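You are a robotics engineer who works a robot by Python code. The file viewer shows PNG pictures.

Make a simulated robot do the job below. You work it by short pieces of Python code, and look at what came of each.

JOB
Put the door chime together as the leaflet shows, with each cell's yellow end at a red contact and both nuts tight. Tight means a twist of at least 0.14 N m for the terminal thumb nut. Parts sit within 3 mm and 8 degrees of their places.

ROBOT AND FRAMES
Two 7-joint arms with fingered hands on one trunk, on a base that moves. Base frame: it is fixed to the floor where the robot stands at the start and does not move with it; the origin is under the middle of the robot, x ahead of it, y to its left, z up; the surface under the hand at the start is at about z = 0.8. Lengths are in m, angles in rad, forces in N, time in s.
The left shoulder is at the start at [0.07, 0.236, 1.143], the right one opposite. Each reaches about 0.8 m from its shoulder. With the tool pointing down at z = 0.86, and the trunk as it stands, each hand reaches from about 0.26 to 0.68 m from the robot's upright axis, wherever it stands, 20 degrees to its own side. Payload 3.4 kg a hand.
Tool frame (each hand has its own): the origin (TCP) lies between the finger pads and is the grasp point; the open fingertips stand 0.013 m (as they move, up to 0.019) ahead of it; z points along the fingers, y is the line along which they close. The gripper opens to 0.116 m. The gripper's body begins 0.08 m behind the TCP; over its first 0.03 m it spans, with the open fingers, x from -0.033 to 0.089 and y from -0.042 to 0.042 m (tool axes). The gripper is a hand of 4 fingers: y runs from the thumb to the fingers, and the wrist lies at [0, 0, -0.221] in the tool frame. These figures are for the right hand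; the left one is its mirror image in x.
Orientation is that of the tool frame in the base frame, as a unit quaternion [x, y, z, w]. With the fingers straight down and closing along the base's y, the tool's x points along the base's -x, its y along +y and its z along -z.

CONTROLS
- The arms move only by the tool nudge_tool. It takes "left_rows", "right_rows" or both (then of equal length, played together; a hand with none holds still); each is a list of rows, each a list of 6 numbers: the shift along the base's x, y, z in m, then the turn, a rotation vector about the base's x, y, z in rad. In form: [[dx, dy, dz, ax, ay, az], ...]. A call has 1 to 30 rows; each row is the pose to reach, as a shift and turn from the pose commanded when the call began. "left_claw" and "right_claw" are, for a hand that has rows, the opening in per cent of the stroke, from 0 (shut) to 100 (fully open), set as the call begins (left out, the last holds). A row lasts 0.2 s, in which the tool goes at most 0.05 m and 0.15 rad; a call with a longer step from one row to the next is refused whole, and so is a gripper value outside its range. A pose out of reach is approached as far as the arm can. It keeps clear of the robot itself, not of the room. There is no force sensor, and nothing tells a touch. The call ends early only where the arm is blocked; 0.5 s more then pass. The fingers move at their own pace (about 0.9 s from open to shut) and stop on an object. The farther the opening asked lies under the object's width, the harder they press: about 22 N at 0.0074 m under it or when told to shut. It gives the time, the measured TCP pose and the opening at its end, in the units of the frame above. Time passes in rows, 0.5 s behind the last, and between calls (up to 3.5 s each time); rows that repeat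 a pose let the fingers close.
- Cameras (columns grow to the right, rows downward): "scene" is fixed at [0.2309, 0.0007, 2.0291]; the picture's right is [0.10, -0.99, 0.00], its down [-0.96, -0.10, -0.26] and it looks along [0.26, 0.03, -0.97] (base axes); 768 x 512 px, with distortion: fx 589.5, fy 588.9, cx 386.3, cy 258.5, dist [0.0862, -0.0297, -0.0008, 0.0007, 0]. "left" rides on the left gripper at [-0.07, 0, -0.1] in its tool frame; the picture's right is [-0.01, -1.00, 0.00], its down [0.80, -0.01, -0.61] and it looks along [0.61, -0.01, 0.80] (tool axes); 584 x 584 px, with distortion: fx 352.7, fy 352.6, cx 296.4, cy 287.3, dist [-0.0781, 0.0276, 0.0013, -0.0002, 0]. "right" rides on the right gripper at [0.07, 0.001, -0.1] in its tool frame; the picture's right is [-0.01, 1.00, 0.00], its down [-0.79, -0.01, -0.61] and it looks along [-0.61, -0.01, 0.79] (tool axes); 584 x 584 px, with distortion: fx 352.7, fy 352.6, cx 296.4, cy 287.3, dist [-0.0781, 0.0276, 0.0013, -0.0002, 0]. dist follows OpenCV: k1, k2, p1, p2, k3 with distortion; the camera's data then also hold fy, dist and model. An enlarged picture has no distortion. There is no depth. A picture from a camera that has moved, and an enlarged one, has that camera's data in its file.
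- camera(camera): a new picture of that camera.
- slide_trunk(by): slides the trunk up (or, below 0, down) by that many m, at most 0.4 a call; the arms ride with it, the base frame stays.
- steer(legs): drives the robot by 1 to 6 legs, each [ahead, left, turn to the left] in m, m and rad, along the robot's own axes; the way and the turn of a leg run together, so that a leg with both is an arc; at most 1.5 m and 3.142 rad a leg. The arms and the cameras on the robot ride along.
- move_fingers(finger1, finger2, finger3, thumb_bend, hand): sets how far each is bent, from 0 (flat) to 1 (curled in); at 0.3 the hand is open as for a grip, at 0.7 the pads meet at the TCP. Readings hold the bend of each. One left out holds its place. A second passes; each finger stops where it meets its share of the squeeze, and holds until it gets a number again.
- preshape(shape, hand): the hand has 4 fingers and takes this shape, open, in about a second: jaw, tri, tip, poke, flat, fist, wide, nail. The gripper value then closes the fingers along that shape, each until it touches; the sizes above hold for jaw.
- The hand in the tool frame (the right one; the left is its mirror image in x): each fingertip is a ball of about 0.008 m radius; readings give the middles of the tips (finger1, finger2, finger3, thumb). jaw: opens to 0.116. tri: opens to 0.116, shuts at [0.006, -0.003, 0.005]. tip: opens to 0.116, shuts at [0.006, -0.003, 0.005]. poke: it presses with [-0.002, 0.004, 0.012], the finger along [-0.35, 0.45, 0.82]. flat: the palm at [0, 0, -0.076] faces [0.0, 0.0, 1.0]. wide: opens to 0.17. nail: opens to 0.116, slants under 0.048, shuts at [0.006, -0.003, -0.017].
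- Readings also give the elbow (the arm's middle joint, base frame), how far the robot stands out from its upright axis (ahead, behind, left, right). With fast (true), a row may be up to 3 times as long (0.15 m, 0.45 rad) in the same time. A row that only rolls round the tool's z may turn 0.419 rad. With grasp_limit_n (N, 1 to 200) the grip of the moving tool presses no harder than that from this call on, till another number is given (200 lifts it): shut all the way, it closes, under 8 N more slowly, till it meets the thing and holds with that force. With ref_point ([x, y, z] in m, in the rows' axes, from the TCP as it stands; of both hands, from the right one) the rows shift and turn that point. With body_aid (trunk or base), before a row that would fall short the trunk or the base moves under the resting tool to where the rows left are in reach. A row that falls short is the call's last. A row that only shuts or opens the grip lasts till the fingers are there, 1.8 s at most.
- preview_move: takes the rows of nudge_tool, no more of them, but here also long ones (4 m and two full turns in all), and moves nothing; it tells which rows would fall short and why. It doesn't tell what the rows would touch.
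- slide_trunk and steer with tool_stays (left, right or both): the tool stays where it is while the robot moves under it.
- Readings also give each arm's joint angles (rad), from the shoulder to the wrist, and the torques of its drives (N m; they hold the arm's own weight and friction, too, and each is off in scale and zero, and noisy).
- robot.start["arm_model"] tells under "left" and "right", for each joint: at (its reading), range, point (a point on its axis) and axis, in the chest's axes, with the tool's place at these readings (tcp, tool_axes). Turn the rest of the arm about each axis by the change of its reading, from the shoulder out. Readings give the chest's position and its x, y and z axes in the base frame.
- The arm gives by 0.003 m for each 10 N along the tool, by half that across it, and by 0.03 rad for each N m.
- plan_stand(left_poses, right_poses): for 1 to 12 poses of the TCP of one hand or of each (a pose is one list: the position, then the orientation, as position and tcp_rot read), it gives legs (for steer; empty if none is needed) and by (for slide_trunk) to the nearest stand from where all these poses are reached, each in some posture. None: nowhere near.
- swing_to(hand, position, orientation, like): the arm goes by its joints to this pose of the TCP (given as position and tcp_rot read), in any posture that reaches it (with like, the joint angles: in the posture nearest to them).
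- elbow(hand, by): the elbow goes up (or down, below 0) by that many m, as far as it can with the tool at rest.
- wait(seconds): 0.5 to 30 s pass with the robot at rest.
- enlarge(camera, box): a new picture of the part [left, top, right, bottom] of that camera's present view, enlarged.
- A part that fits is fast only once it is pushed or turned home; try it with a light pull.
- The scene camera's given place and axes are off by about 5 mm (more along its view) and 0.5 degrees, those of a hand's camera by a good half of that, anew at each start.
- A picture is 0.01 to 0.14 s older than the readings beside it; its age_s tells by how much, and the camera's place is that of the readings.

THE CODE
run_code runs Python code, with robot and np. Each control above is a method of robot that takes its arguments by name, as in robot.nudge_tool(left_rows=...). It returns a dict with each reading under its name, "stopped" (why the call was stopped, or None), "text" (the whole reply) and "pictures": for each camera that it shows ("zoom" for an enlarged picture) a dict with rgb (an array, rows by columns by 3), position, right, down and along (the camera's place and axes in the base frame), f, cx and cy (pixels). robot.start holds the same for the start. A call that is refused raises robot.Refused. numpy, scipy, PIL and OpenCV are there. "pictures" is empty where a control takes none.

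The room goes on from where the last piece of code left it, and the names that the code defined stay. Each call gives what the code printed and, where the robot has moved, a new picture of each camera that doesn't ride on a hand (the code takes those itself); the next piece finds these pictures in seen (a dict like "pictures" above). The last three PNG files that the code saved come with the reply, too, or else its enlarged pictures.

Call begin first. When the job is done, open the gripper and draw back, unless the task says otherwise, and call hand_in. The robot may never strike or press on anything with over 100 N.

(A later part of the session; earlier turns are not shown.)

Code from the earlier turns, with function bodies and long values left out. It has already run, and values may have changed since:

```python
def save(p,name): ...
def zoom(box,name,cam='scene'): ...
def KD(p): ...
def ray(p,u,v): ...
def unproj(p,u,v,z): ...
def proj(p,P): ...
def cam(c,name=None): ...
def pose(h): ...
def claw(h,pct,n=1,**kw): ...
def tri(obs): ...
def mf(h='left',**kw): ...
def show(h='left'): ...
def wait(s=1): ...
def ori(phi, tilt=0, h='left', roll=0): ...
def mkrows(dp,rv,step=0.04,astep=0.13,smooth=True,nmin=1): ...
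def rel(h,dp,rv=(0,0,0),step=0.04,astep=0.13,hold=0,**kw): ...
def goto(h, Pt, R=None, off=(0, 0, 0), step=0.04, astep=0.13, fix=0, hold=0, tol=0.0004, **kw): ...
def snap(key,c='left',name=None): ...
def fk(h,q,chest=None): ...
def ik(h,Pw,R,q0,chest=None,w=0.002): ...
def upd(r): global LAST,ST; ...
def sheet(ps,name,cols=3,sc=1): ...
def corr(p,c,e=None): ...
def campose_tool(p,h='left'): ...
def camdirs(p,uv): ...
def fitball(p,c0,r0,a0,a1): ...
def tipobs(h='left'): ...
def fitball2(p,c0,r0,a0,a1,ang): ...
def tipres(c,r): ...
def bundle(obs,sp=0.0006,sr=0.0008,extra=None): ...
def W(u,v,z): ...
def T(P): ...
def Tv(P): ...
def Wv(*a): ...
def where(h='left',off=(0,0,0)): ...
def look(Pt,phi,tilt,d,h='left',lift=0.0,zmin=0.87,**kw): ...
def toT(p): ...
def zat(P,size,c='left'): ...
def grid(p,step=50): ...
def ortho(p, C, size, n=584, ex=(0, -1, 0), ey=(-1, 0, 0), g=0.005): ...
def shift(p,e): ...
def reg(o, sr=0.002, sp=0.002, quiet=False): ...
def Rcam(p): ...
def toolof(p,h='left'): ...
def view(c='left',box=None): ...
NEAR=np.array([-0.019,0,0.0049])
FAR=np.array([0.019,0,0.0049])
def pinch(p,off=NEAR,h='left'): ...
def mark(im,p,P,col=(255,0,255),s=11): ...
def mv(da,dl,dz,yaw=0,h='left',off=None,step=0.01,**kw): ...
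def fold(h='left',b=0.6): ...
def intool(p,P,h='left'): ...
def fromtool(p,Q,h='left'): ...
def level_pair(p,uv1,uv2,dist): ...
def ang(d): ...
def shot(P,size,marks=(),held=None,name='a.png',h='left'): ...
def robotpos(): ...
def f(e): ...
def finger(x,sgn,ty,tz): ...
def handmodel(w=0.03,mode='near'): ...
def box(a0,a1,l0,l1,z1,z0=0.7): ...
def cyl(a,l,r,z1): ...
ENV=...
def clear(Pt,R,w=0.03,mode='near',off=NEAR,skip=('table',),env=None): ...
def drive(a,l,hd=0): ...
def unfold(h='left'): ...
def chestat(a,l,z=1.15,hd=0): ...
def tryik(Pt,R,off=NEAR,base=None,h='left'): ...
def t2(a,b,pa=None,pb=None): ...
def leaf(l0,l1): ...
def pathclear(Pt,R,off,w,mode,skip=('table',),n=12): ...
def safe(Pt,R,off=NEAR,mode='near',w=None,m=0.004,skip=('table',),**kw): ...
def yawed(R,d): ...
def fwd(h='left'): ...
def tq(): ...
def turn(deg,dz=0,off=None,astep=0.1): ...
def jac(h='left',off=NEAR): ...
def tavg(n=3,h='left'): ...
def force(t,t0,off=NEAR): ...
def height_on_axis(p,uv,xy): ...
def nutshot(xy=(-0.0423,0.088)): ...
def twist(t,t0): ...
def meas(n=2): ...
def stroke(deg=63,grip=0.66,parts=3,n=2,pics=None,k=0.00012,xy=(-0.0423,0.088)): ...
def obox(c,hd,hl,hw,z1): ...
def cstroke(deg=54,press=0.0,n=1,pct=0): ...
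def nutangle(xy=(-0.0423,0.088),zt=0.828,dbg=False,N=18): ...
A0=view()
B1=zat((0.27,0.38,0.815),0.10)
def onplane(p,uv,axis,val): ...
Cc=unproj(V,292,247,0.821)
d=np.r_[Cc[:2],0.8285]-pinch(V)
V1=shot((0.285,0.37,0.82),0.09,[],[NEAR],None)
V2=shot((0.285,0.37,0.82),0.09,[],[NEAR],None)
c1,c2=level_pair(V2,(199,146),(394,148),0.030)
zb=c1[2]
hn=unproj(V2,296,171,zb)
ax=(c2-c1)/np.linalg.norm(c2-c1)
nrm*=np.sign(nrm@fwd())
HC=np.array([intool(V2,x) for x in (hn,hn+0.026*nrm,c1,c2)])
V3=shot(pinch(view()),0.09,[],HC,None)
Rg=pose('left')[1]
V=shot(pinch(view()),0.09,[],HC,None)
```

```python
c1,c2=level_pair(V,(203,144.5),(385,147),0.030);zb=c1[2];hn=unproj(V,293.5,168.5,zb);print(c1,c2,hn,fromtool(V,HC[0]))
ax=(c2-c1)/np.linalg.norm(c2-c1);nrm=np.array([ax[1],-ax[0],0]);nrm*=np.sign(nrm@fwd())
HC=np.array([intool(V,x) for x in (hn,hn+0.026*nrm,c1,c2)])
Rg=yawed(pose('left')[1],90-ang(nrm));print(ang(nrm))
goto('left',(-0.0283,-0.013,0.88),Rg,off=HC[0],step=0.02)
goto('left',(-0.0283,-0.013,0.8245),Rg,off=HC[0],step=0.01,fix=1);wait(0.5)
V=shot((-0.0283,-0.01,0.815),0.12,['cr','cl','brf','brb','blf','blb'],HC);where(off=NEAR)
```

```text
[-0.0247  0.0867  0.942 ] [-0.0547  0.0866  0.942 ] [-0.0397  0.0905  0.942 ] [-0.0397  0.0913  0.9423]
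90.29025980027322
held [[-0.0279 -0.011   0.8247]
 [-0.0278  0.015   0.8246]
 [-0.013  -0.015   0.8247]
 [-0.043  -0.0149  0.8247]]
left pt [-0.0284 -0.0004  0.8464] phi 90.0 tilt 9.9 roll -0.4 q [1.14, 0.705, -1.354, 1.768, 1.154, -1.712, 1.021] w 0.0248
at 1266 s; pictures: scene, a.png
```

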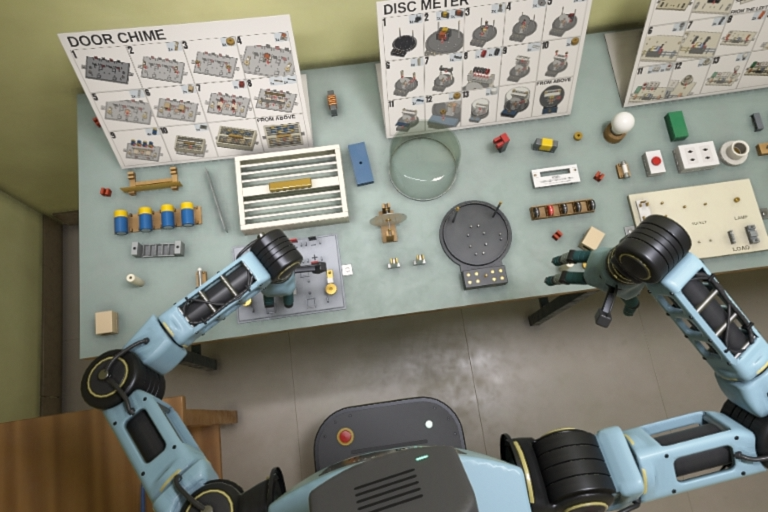

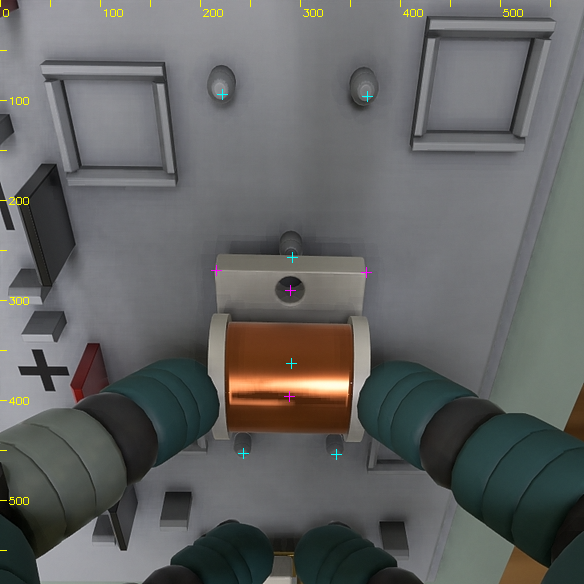

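```python
e=reg([(V,221.5,91,'brb'),(V,364.5,92.5,'brf'),(V,291,254,'cr'),(V,243,451,'blb'),(V,335,452,'blf')],sr=0.0015,sp=0.0015)
Hn=fromtool(shift(V,e),HC);print(Hn)
d=np.array([-0.0283,0,0])-(Hn[0]+Hn[1])/2;print(d)
def lower(dz_free,off,zstop,fmax=4,st=0.001,nmax=14):
    mv(0,0,dz_free,step=0.002);t0=tavg(3).mean(0);tot=0
    for i in range(nmax):
        mv(0,0,-st);tot+=st;F=force(tavg(2).mean(0),t0);z=fromtool(view(),off)[2];print('%.4f F %s'%(z,F.round(1)),end=' | ')
        if F[2]>fmax or z<zstop: break
    print();return F
mv(d[0],d[1],0,yaw=90-ang(Hn[1]-Hn[0]),off=HC[0])
lower(0.8215-Hn[0][2],HC[0],0.8125)
V=shot((-0.0283,-0.01,0.815),0.10,['cr','cl','brf','brb','blf','blb'],HC)
```

```text
reg [-0.0002  0.0003  0.0007 -0.0005 -0.     -0.0008] res mm [-0.15 -0.02  0.17  0.1   0.05 -0.01 -0.12  0.    0.03 -0.1 ]
[[-0.0281 -0.0108  0.8254]
 [-0.028   0.0152  0.8254]
 [-0.0132 -0.0147  0.8254]
 [-0.0432 -0.0146  0.8254]]
[-0.0003 -0.0022 -0.8254]
0.8202 F [-0.  -0.2 -0.1] | 0.8183 F [ 0.1  0.1 -0.2] | 0.8177 F [0.  0.1 0. ] | 0.8157 F [0.  0.1 0.2] | 0.8145 F [0.  0.2 0.2] | 0.8148 F [ 0.1  0.  -0.3] | 0.8143 F [ 0.5 -0.3  1. ] | 0.8123 F [ 2.3 -0.2  2.8] | 
held [[-0.029  -0.0136  0.8123]
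 [-0.0289  0.0124  0.8123]
 [-0.014  -0.0175  0.8123]
 [-0.044  -0.0175  0.8123]]
at 1280 s; pictures: scene, a.png
```

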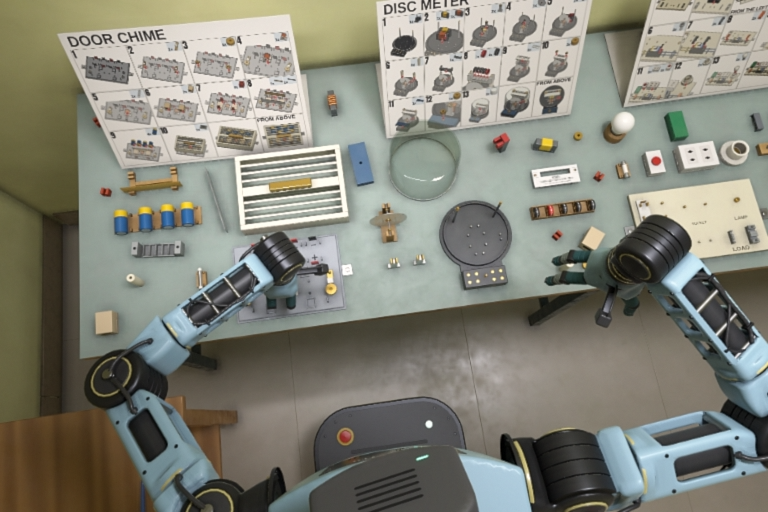

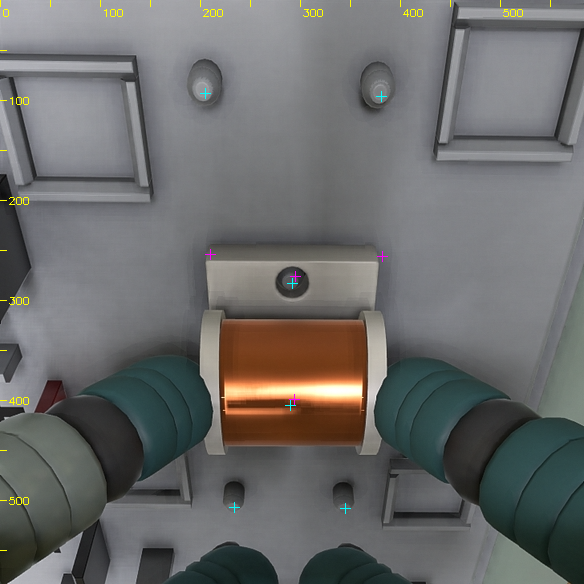

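```python
mv(0,0,0.0015);t0=tavg(3).mean(0);tot=0
for i in range(6):
    mv(0,0,-0.001);tot+=0.001;F=force(tavg(2).mean(0),t0);print(fromtool(view(),HC[0]),F.round(1))
    if F[2]>9: break
V1=shot((-0.0283,-0.005,0.815),0.06,['cr'],HC,None)
mv(0,0,tot)
for i in range(3):
    mv(0,0,0.001);F=force(tavg(2).mean(0),t0);print(fromtool(view(),HC[0]),F.round(1))
V2=shot((-0.0283,-0.005,0.815),0.06,['cr'],HC,None)
mv(0,0,-0.004,step=0.001);print(force(tavg(2).mean(0),t0).round(1))
sheet([V1['im'],V2['im']],'a.png',2)
```

```text
[-0.0287 -0.0137  0.8127] [-0.3 -0.8  0.5]
[-0.0286 -0.0136  0.8121] [-0.4 -0.9  2.4]
[-0.0279 -0.0148  0.8124] [-0.3 -0.9  4.5]
[-0.0283 -0.0133  0.8109] [-0.7 -0.6  4.9]
[-0.0276 -0.014   0.8111] [-1.  -0.6  5.8]
[-0.0276 -0.014   0.8111] [-1.1 -0.6  6.3]
held [[-0.0276 -0.014   0.8111]
 [-0.0276  0.012   0.8109]
 [-0.0126 -0.0179  0.8111]
 [-0.0426 -0.0179  0.8111]]
[-0.0277 -0.0138  0.8139] [-1.7 -2.6 -3. ]
[-0.0273 -0.0138  0.8145] [-1.5 -2.7 -4.2]
[-0.0279 -0.0141  0.8155] [-2.9 -1.8 -4. ]
held [[-0.0279 -0.0141  0.8155]
 [-0.0279  0.0119  0.8155]
 [-0.013  -0.018   0.8155]
 [-0.043  -0.0179  0.8155]]
[-1.6 -0.3  1.5]
at 1300 s; pictures: scene, a.png
```

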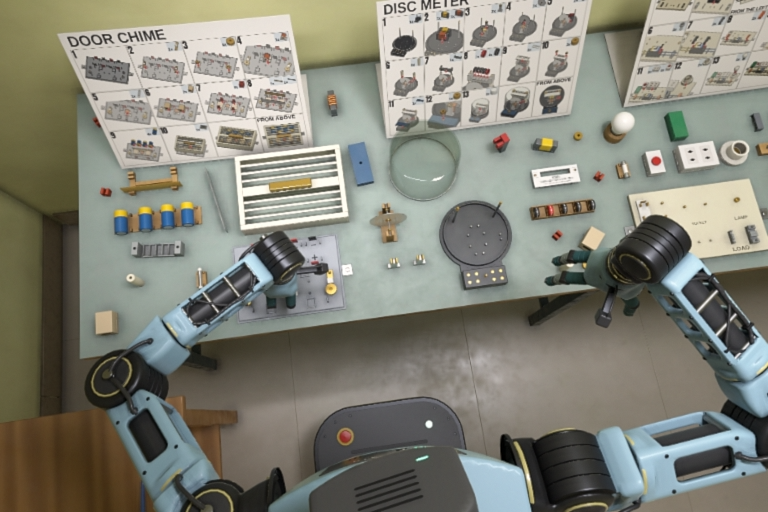

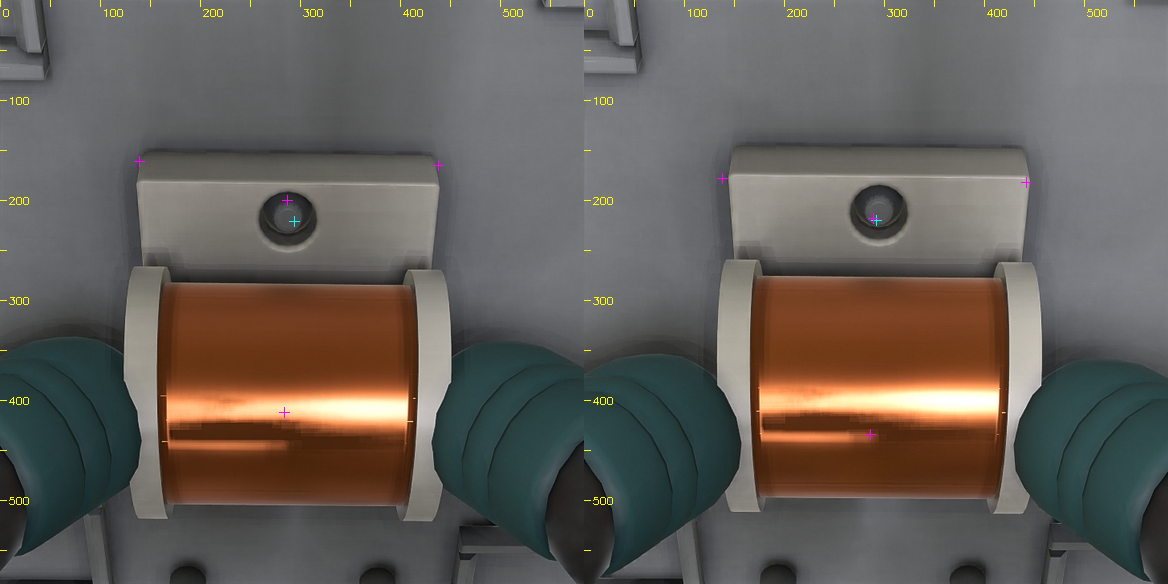

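```python
mv(0,0,0.001);claw('left',36,4);mv(0,0,0.06,step=0.01)
ENV['coil']=box(-0.0435,-0.013,-0.0128,0.0128,0.8415)
upd(robot.preshape(shape='jaw',hand='left'))
goto('left',(0.0,0.1,0.98),ori(0,10))
goto('left',(0.12,0.12,0.99),ori(0,32));wait(0.5);where()
e2=np.array([0.15,0,0.262]);e2/=np.linalg.norm(e2)
def LP(l,s): return np.array([0.2915,l,0.803])+e2*s
def panel(l,s,size=0.11):
    V=zat(LP(l,s),size*1.25);return ortho(V,LP(l,s),size,584,(0,-1,0),-e2,1)
ims=[panel(0.285,0.135),panel(0.18,0.135),panel(0.075,0.135),panel(-0.03,0.135),panel(0.285,0.048),panel(-0.03,0.048)]
sheet(ims,'a.png')
```

```text
left pt [0.117  0.1208 0.991 ] phi -0.3 tilt 31.7 roll -0.4 q [1.321, 1.019, -1.236, 1.733, 1.101, -1.281, -0.86] w 0.1155
at 1310 s; pictures: scene, a.png
```

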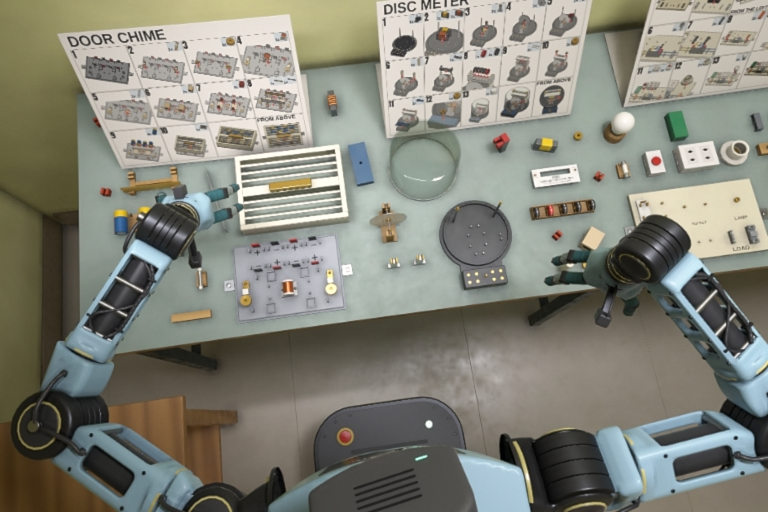

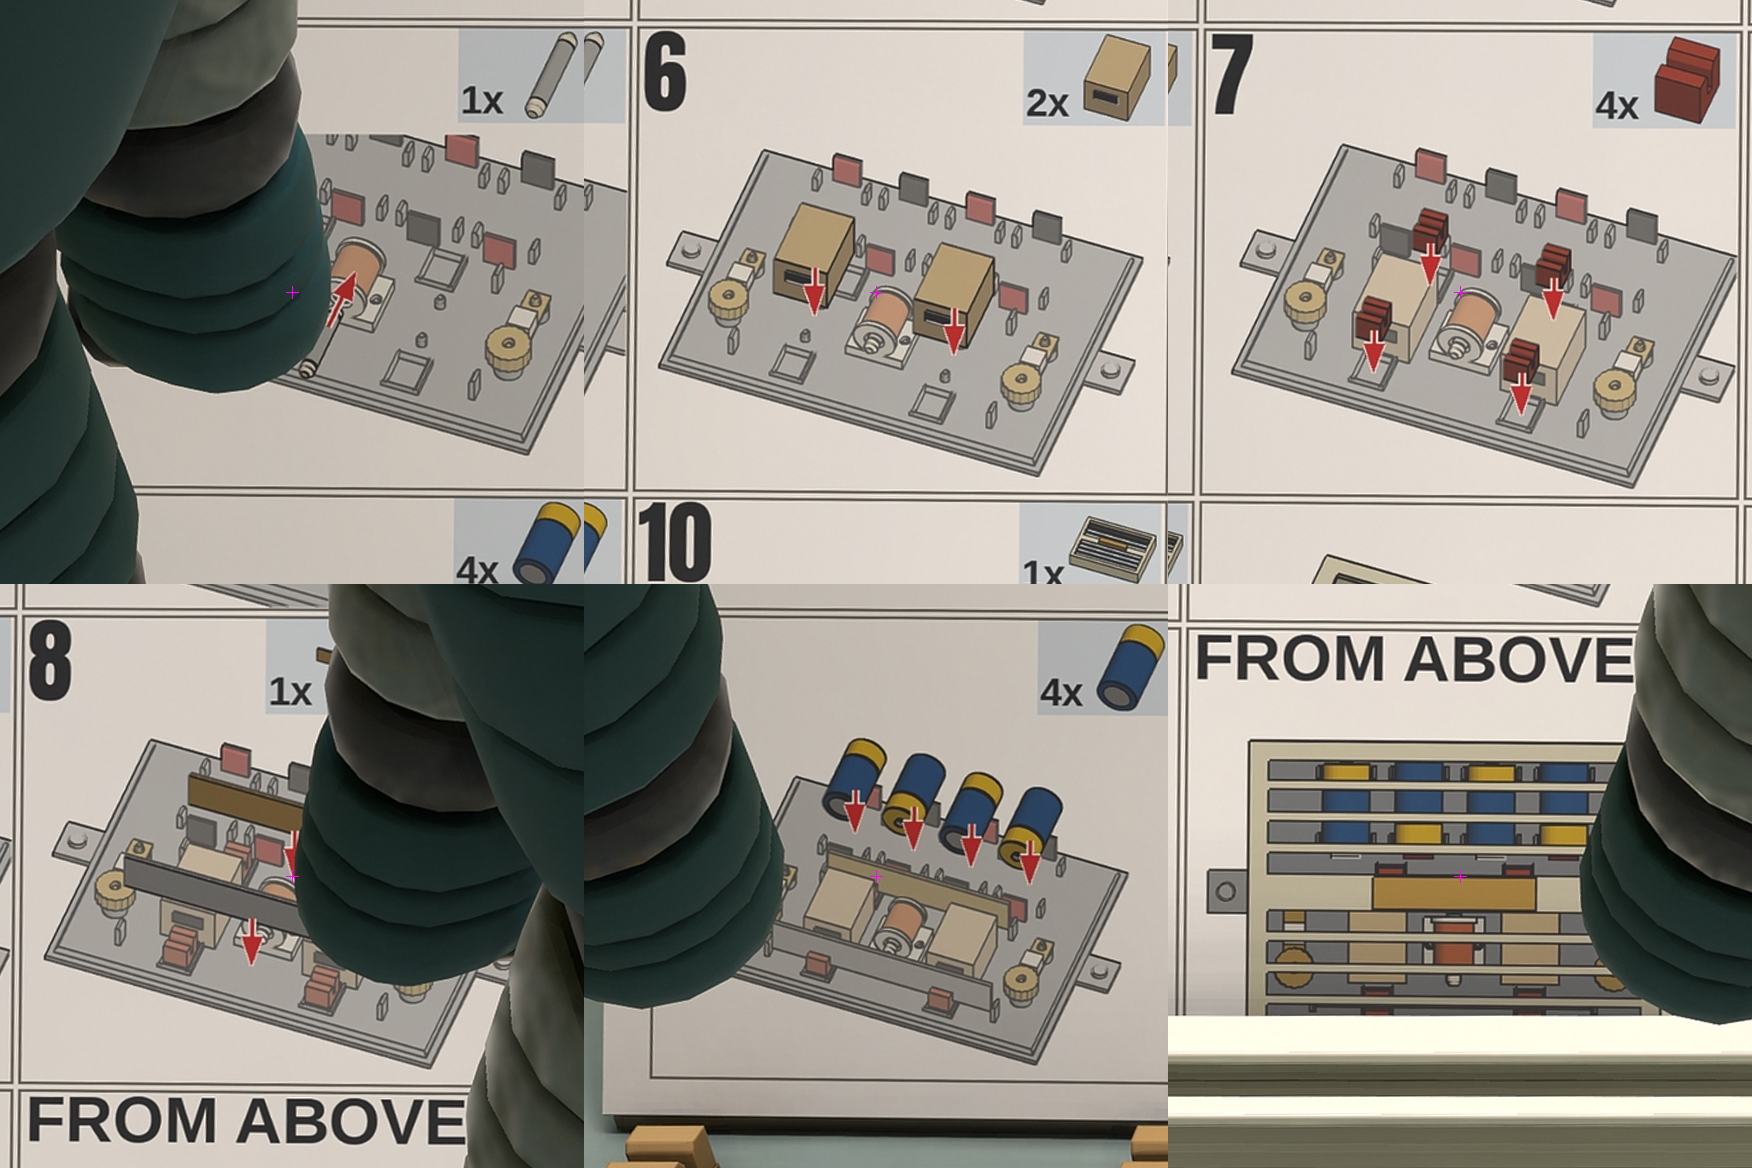

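```python
ENV['cover']=box(0.105,0.277,-0.145,0.086,0.843)
print(safe((0.22,-0.02,0.93),ori(0,12),(0,0,0),'all'));wait(0.5);where()
ims=[panel(-0.03,0.042,0.10),panel(-0.029,0.036,0.036),panel(-0.03,0.135)]
sheet(ims,'a.png')
```

```text
NOTE: left hand out of reach, approached as far as the arm can row 5 (row 5: the arm is stretched; short by 0.018 m and 0.035 rad)
Traceback (most recent call last):
  File "code103", line 2, in <module>
    print(safe((0.22,-0.02,0.93),ori(0,12),(0,0,0),'all'));wait(0.5);where()
          ~~~~^^^^^^^^^^^^^^^^^^^^^^^^^^^^^^^^^^^^^^^^^^^
  File "code49", line 8, in safe
    r=goto('left',Pt,R,off=off,**kw);assert not r.get('short') and not r.get('stopped');return cl
                                            ^^^^^^^^^^^^^^^^^^^^^^^^^^^^^^^^^^^^^^^^^^^
AssertionError
at 1312 s; pictures: scene
```

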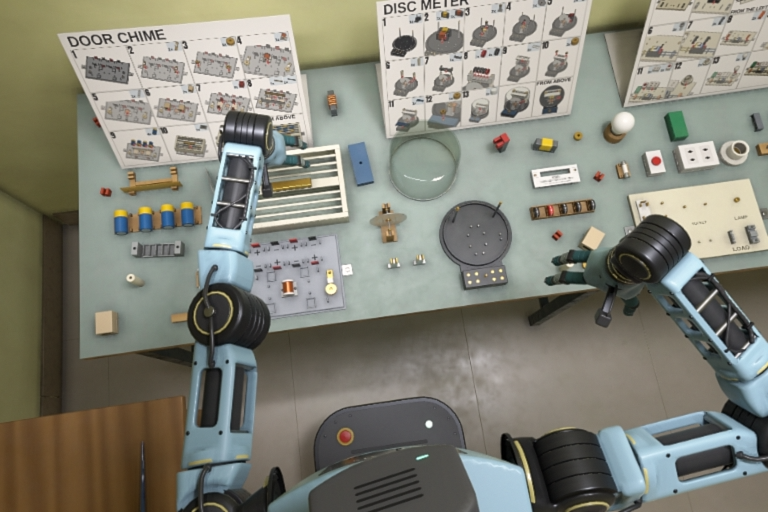

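```python
where()
ims=[panel(-0.03,0.042,0.10),panel(-0.029,0.036,0.036),panel(-0.03,0.135)]
sheet(ims,'a.png')
```

```text
left pt [ 0.2135 -0.0087  0.9357] phi 0.1 tilt 14.2 roll 0.2 q [1.482, 0.0, -1.264, 0.26, 1.194, -1.321, -1.312] w 0.1155
at 1312 s; pictures: a.png
```

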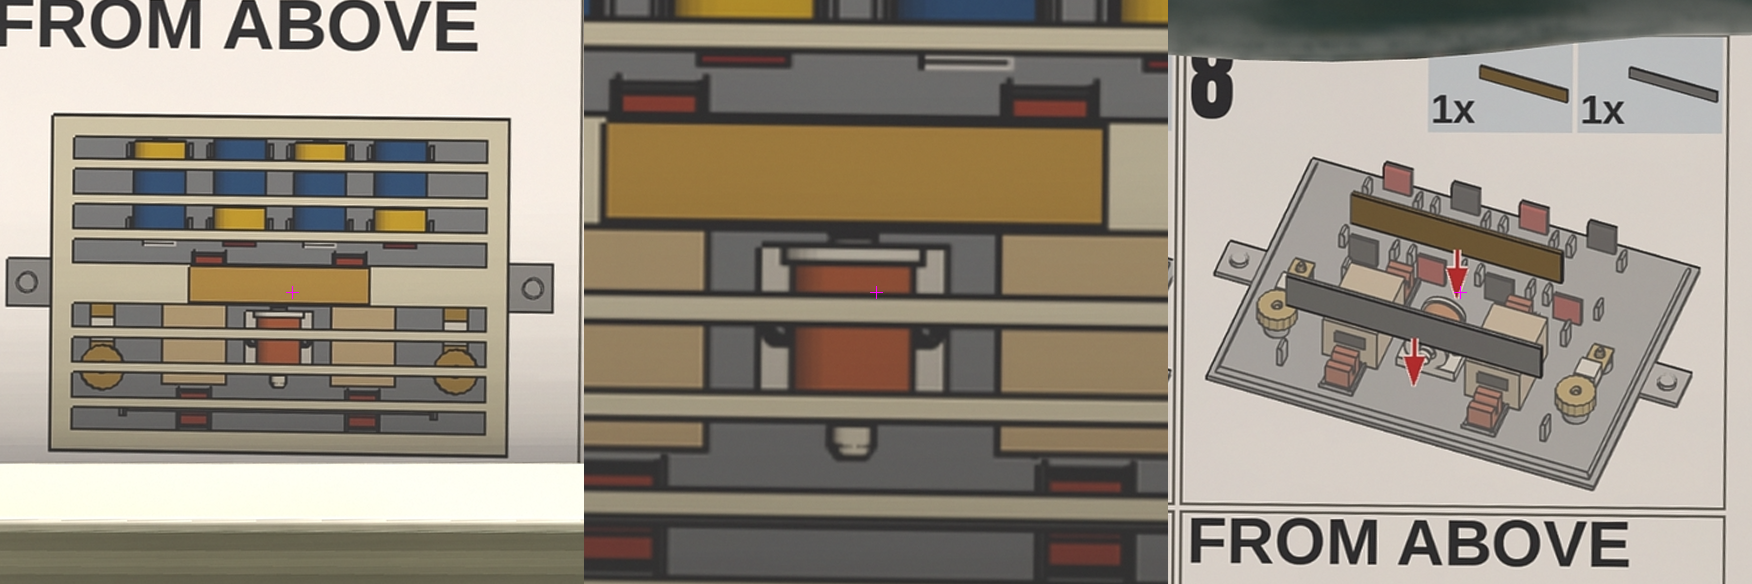

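```python
goto('left',(0.05,0.12,0.95),ori(0,0));claw('left',18,5);show()
print(safe((0.017,0.181,0.87),ori(0,0),FAR,'all',step=0.03))
print(safe((0.017,0.181,0.834),ori(0,0),FAR,'all',step=0.01,fix=1));wait(0.5);where(off=FAR)
V=shot((0.018,0.181,0.818),0.08,[],[FAR])
```

```text
jaw 0.0199 [0.63, 0.63, 0.63, 0.63] [[-0.019, 0.0184, 0.005], [0.0191, 0.0178, 0.0048], [0.0191, -0.0175, 0.0052], [-0.0182, -0.0189, 0.0054]]
[(0.0427, 'plunger'), (0.0559, 'plate')]
[(0.0077, 'plunger'), (0.0263, 'linkbar')]
left pt [0.0172 0.1809 0.8341] phi -0.1 tilt 0.0 roll -0.2 q [1.058, 1.087, -1.258, 1.602, 1.33, -1.429, -1.075] w 0.0198
held [[0.0177 0.1817 0.834 ]]
at 1320 s; pictures: scene, a.png
```

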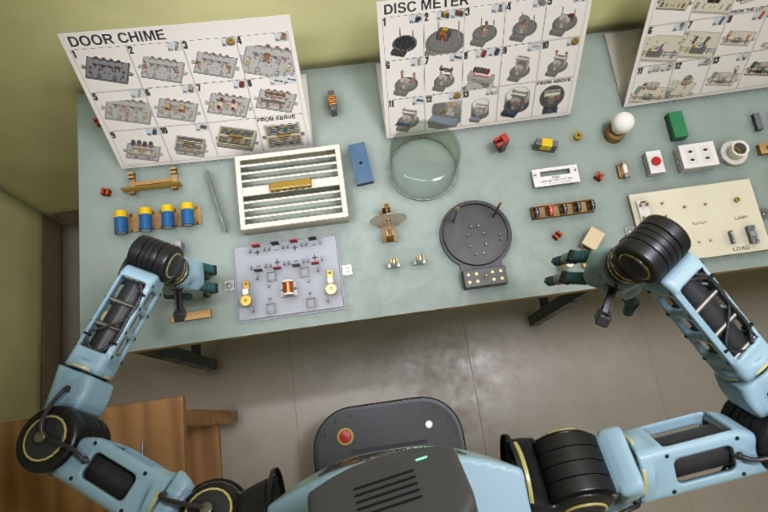

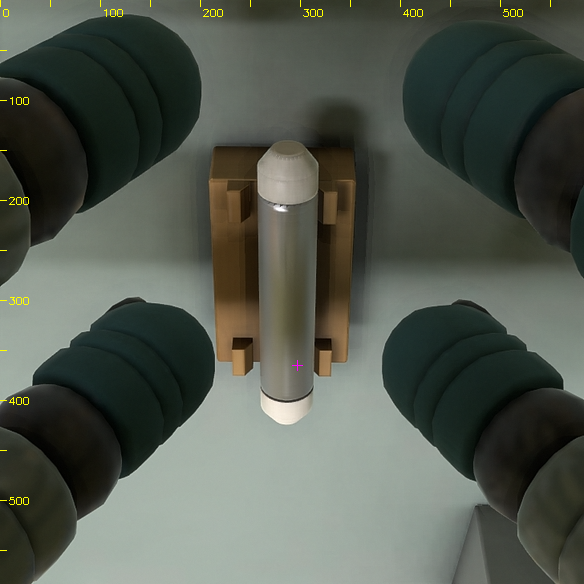

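```python
p1=unproj(V,288,148,0.8145);p2=unproj(V,286.5,417,0.8145);print(p1,p2,np.linalg.norm(p2-p1),ang(p2-p1))
print([unproj(V,*uv,0.8103) for uv in[(210,179),(356,180),(218,361),(348,362)]],unproj(V,236,222,0.8145),unproj(V,242,339,0.8103))
claw('left',9,4);show()
tg=p1+(p2-p1)/np.linalg.norm(p2-p1)*0.0205
d=np.r_[tg[:2],0.822]-pinch(V,FAR);mv(d[0],d[1],0,yaw=ang(p2-p1),off=FAR)
lower(d[2],FAR,0.816,fmax=1.5,st=0.0008)
V1=shot((0.018,0.181,0.816),0.07,[],[FAR],None)
claw('left',2,5,grasp_limit_n=14);wait(0.5);show()
V2=shot((0.018,0.181,0.816),0.07,[],[FAR],None)
sheet([V1['im'],V2['im']],'a.png',2)
```

```text
[-0.0028  0.1803  0.8145] [0.0443 0.1802 0.8145] 0.047038967779022486 -0.08594882935201154
[array([0.0044, 0.1696, 0.8103]), array([0.0043, 0.1896, 0.8103]), array([0.0365, 0.1696, 0.8103]), array([0.0365, 0.1897, 0.8103])] [0.0086 0.1733 0.8145] [0.0322 0.1734 0.8103]
jaw 0.0092 [0.67, 0.66, 0.67, 0.67] [[-0.0189, 0.0131, 0.0042], [0.0188, 0.0135, 0.0051], [0.019, -0.0131, 0.0056], [-0.0188, -0.0127, 0.0057]]
0.8212 F [0.  0.1 0.1] | 0.8213 F [-0.   0.1  0. ] | 0.8211 F [0.1 0.2 0.2] | 0.8206 F [0.  0.  0.1] | 0.8182 F [ 0.1 -0.  -0.2] | 0.8179 F [ 0.1  0.  -0.1] | 0.8172 F [ 0.2 -0.2  0.9] | 0.8160 F [0.2 0.3 0.7] | 
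held [[0.0192 0.18   0.816 ]]
jaw 0.0071 [0.72, 0.69, 0.7, 0.69] [[-0.0197, 0.0057, 0.0017], [0.0196, 0.0103, 0.0036], [0.0189, -0.0086, 0.0026], [-0.0183, -0.0059, 0.0023]]
held [[0.0192 0.1798 0.8161]]
at 1344 s; pictures: scene, a.png
```

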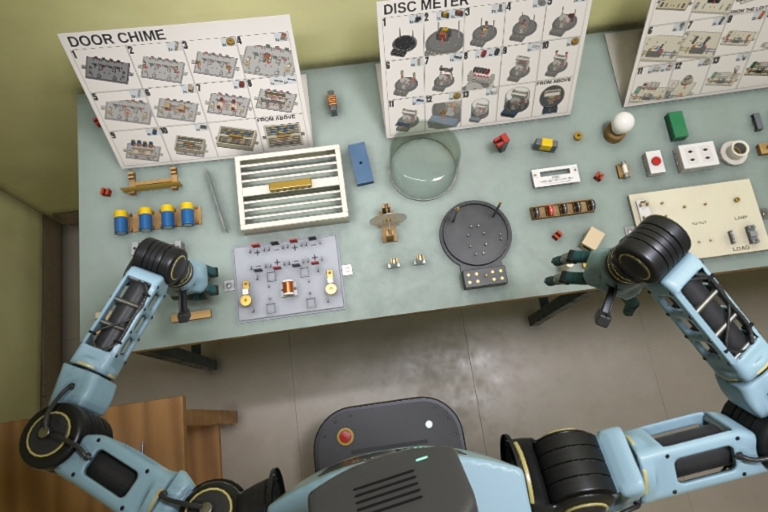

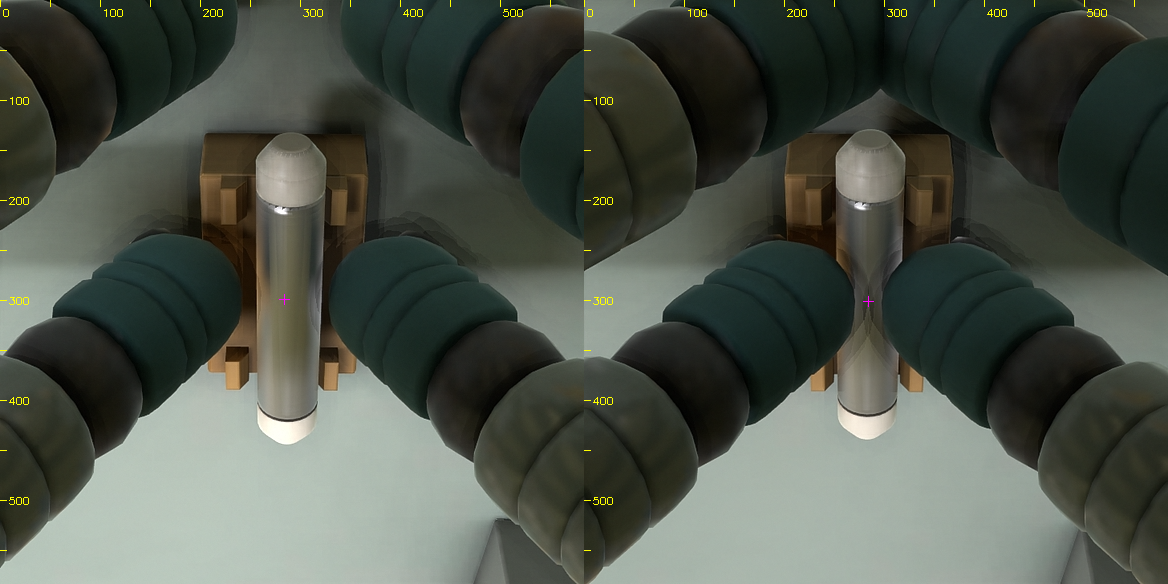

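```python
p1=unproj(V2,286,138,0.8145);p2=unproj(V2,283.5,432,0.8145);print(p1,p2,np.linalg.norm(p2-p1),ang(p2-p1))
HP=np.array([intool(V2,p1),intool(V2,p2)]);print(HP)
mv(0,0,0.008,step=0.002,off=FAR);wait(0.5);V1=shot(pinch(view(),FAR),0.07,[],HP,None)
mv(0,0,0.025,step=0.005,off=FAR);wait(1);V3=shot(pinch(view(),FAR),0.07,[],HP,None);show()
sheet([V1['im'],V3['im']],'a.png',2)
```

```text
[-0.0029  0.1799  0.8145] [0.0435 0.1801 0.8145] 0.046429035346298705 0.2349184107305405
[[-0.0031 -0.      0.0064]
 [ 0.0433 -0.0002  0.0066]]
held [[-0.0044  0.1808  0.8234]
 [ 0.042   0.181   0.8233]]
held [[-0.0034  0.1805  0.8469]
 [ 0.0431  0.1807  0.8469]]
jaw 0.0035 [0.69, 0.69, 0.69, 0.68] [[-0.0193, 0.0086, 0.0041], [0.0191, 0.0096, 0.0052], [0.0195, -0.0085, 0.0052], [-0.0181, -0.0079, 0.004]]
at 1352 s; pictures: scene, a.png
```

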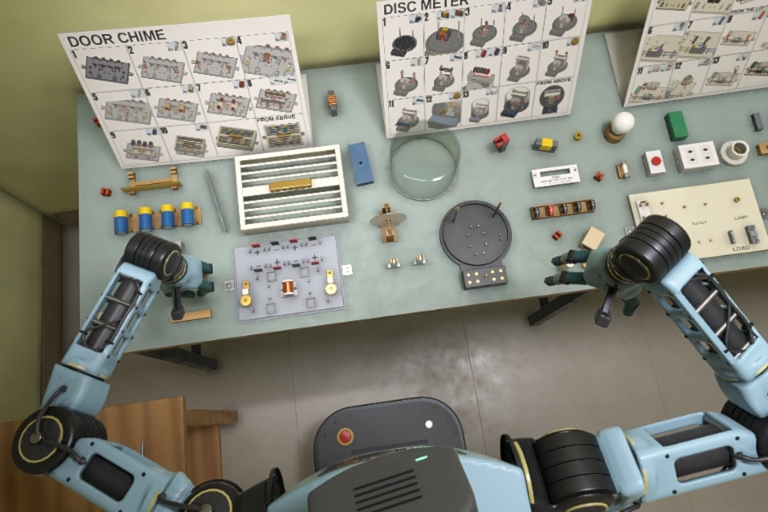

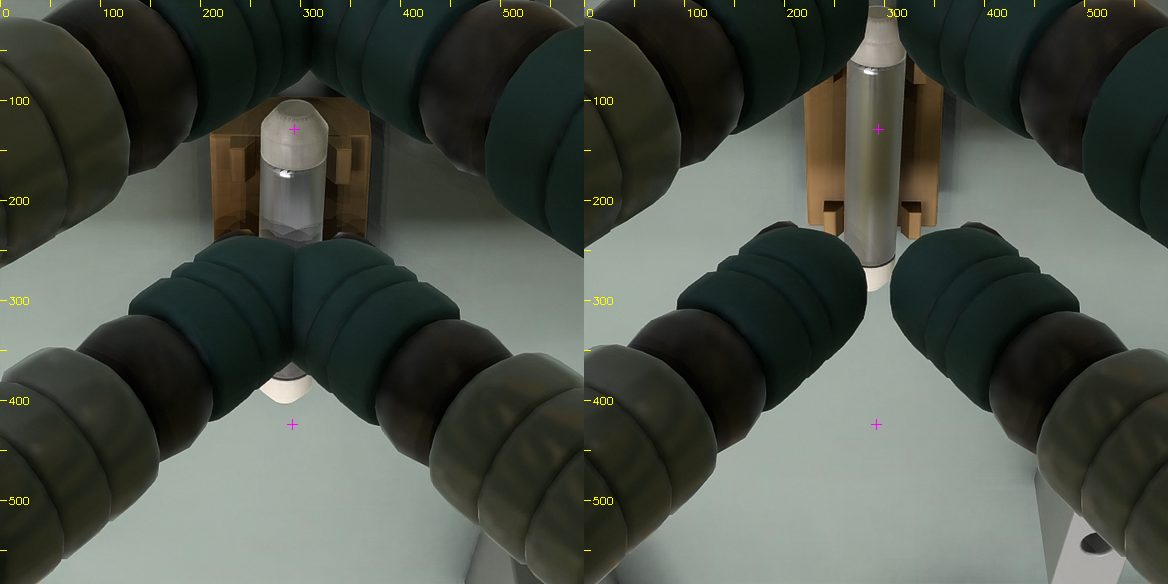

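```python
claw('left',9,4)
goto('left',(0.0255,0.180,0.826),ori(0,0),off=FAR,step=0.005);wait(0.5)
V=shot((0.018,0.181,0.816),0.07,[],[FAR],None)
d=np.array([0.025,0.180,0.8175])-pinch(V,FAR);mv(*d,step=0.002,off=FAR)
claw('left',4,5,grasp_limit_n=8);wait(0.5);show()
V1=shot((0.018,0.181,0.816),0.07,[],[FAR],None)
mv(-0.009,0,0,step=0.001,off=FAR);wait(0.5)
claw('left',10,4);mv(0.004,0,0.004,step=0.002,off=FAR);wait(0.5)
V2=shot((0.014,0.181,0.816),0.08,[],[FAR],None)
sheet([V['im'],V1['im'],V2['im']],'a.png')
```

```text
held [[0.0263 0.1801 0.8266]]
jaw 0.005 [0.69, 0.69, 0.68, 0.68] [[-0.0195, 0.0106, 0.0045], [0.0193, 0.0095, 0.0038], [0.0196, -0.011, 0.0052], [-0.0185, -0.0095, 0.0048]]
held [[0.0238 0.1815 0.8189]]
held [[0.0185 0.1799 0.822 ]]
at 1364 s; pictures: scene, a.png
```

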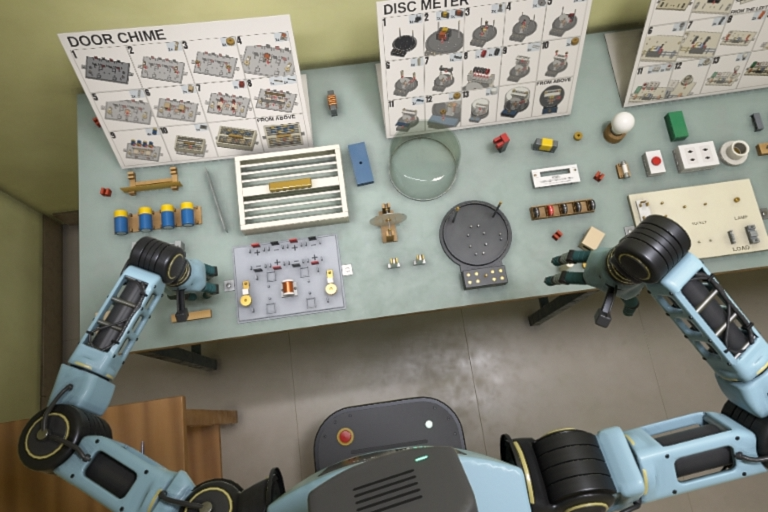

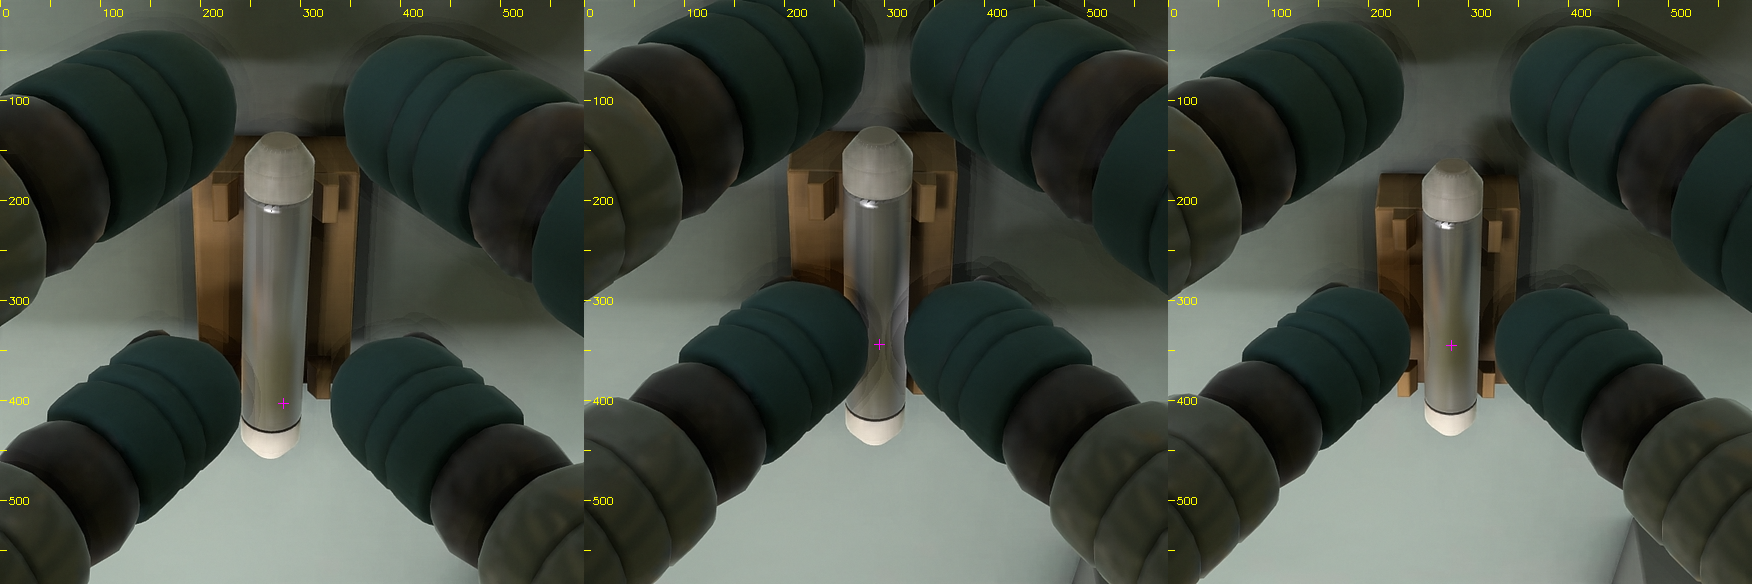

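```python
print(unproj(V2,1452-1168,166,0.8145))
d=np.array([0.025,0.180,0.8168])-pinch(V2,FAR);mv(d[0],d[1],0,off=FAR);mv(0,0,d[2],step=0.002,off=FAR)
claw('left',2,5,grasp_limit_n=14);show()
V1=shot((0.018,0.181,0.816),0.07,[],[FAR],None)
mv(-0.0085,0,0,step=0.002,off=FAR)
V=shot((0.014,0.181,0.816),0.07,[],[FAR],None)
claw('left',12,4);mv(0.004,0,0.006,step=0.002,off=FAR);wait(0.5)
V2=shot((0.014,0.181,0.816),0.08,[],[FAR],None)
sheet([V1['im'],V['im'],V2['im']],'a.png')
```

```text
[-0.0052  0.1797  0.8145]
jaw 0.006 [0.72, 0.69, 0.7, 0.69] [[-0.0187, 0.0033, 0.0026], [0.0191, 0.0098, 0.0042], [0.0186, -0.0089, 0.0038], [-0.0176, -0.0072, 0.0019]]
held [[0.0263 0.1805 0.8177]]
held [[0.02   0.181  0.8176]]
held [[0.0223 0.1798 0.8238]]
at 1373 s; pictures: scene, a.png
```

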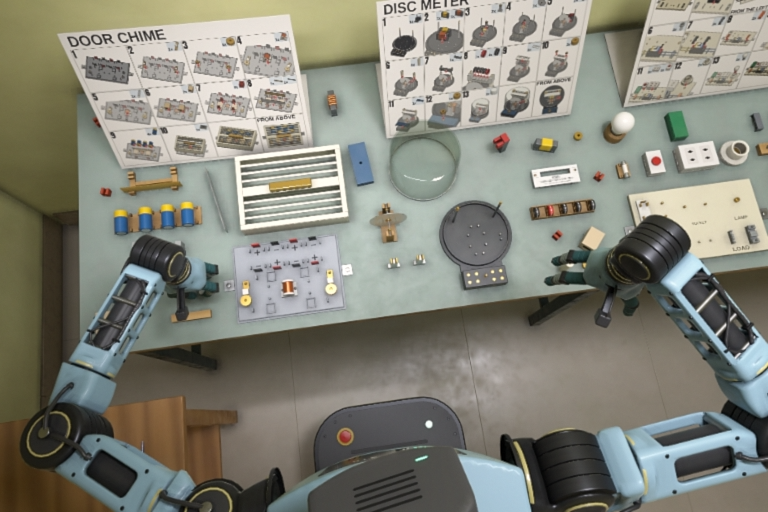

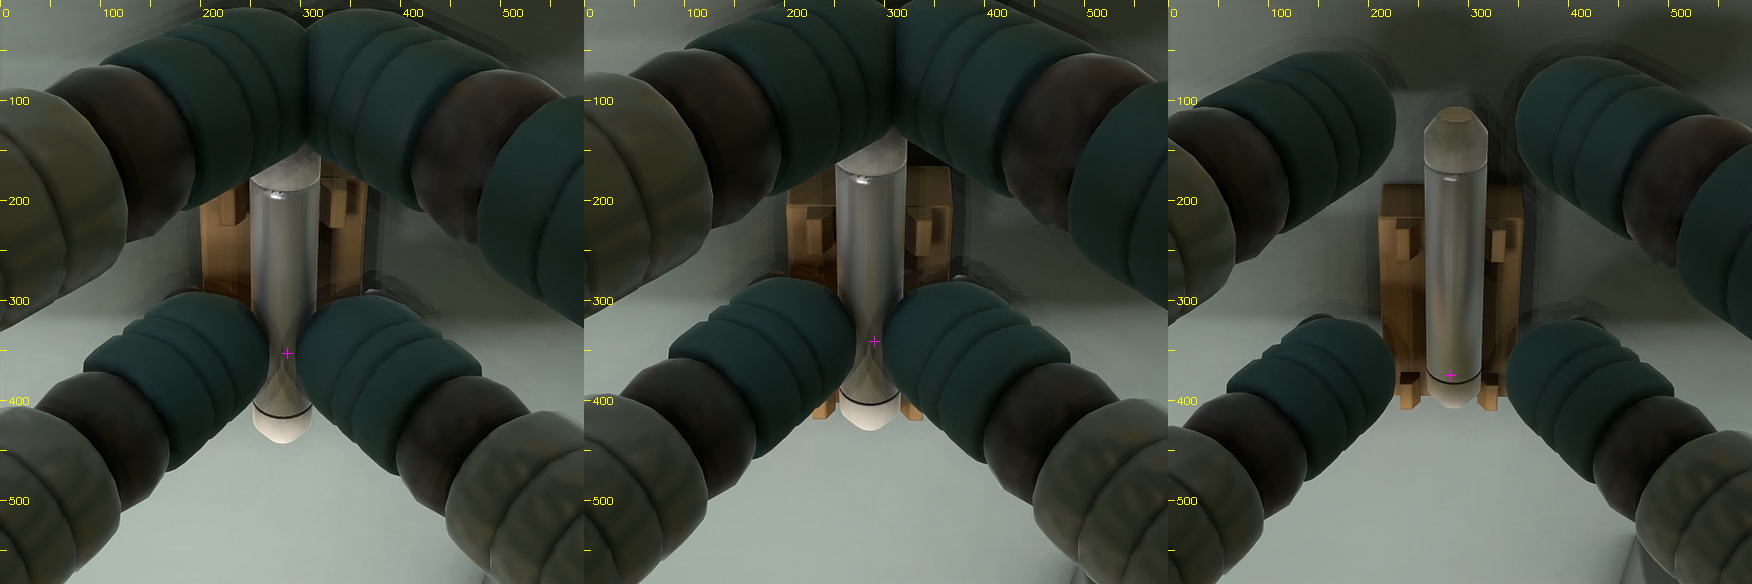

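```python
p1=unproj(V2,1456-1168,114,0.8145);p2=unproj(V2,1454-1168,400,0.8145);print(p1,p2,np.linalg.norm(p2-p1),ang(p2-p1),unproj(V2,1380-1168,217,0.8103))
claw('left',15,4);mv(0,0,0.006,off=FAR)
goto('left',(-0.0038,p1[1],0.828),ori(ang(p2-p1),-8),off=FAR,step=0.008);wait(0.5)
V=view();d=np.array([-0.0038,p1[1],0.8135])-pinch(V,FAR);mv(d[0],d[1],0,off=FAR);mv(0,0,d[2],step=0.003,off=FAR);wait(0.5)
V1=shot((0.005,0.18,0.815),0.08,[p1,p2],[FAR],None);save({'rgb':V1['im']},'a.png')
```

```text
[-0.0121  0.1801  0.8145] [0.0349 0.1805 0.8145] 0.04695591122104272 0.42613806448076824 [0.0054 0.1699 0.8103]
held [[-0.0049  0.1802  0.8122]]
at 1380 s; pictures: scene, a.png
```

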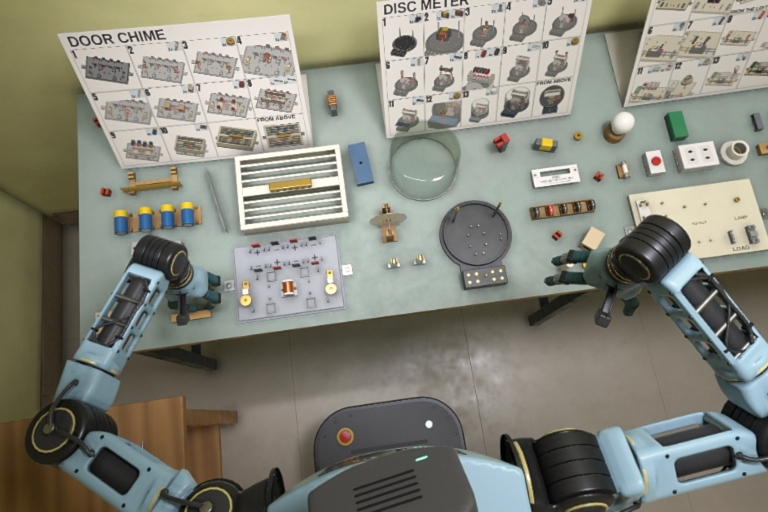

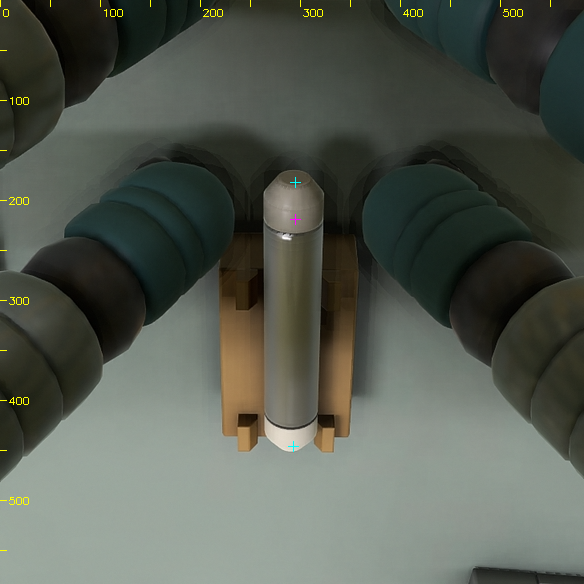

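```python
mv(0.0017,0,0.0008,off=FAR)
claw('left',2,5,grasp_limit_n=14);wait(0.5);show()
V1=shot((0.005,0.18,0.815),0.08,[p1,p2],[FAR],None)
mv(0,0,0.004,step=0.002,off=FAR);wait(1);V2=shot(pinch(view(),FAR)+[0.009,0,0],0.08,[],[FAR],None)
mv(0,0,0.008,step=0.002,off=FAR);wait(3);V3=shot(pinch(view(),FAR)+[0.009,0,0],0.08,[],[FAR],None);show()
sheet([V1['im'],V2['im'],V3['im']],'a.png')
```

```text
jaw 0.0049 [0.72, 0.69, 0.69, 0.69] [[-0.0183, 0.005, 0.003], [0.0188, 0.0105, 0.0038], [0.0188, -0.0096, 0.0033], [-0.0175, -0.0073, 0.0032]]
held [[-0.0036  0.1805  0.8131]]
held [[-0.004   0.1799  0.8163]]
held [[-0.0043  0.1802  0.8249]]
jaw 0.0049 [0.72, 0.69, 0.69, 0.69] [[-0.0183, 0.005, 0.003], [0.0188, 0.0105, 0.0038], [0.0188, -0.0096, 0.0033], [-0.0175, -0.0073, 0.0032]]
at 1389 s; pictures: scene, a.png
```

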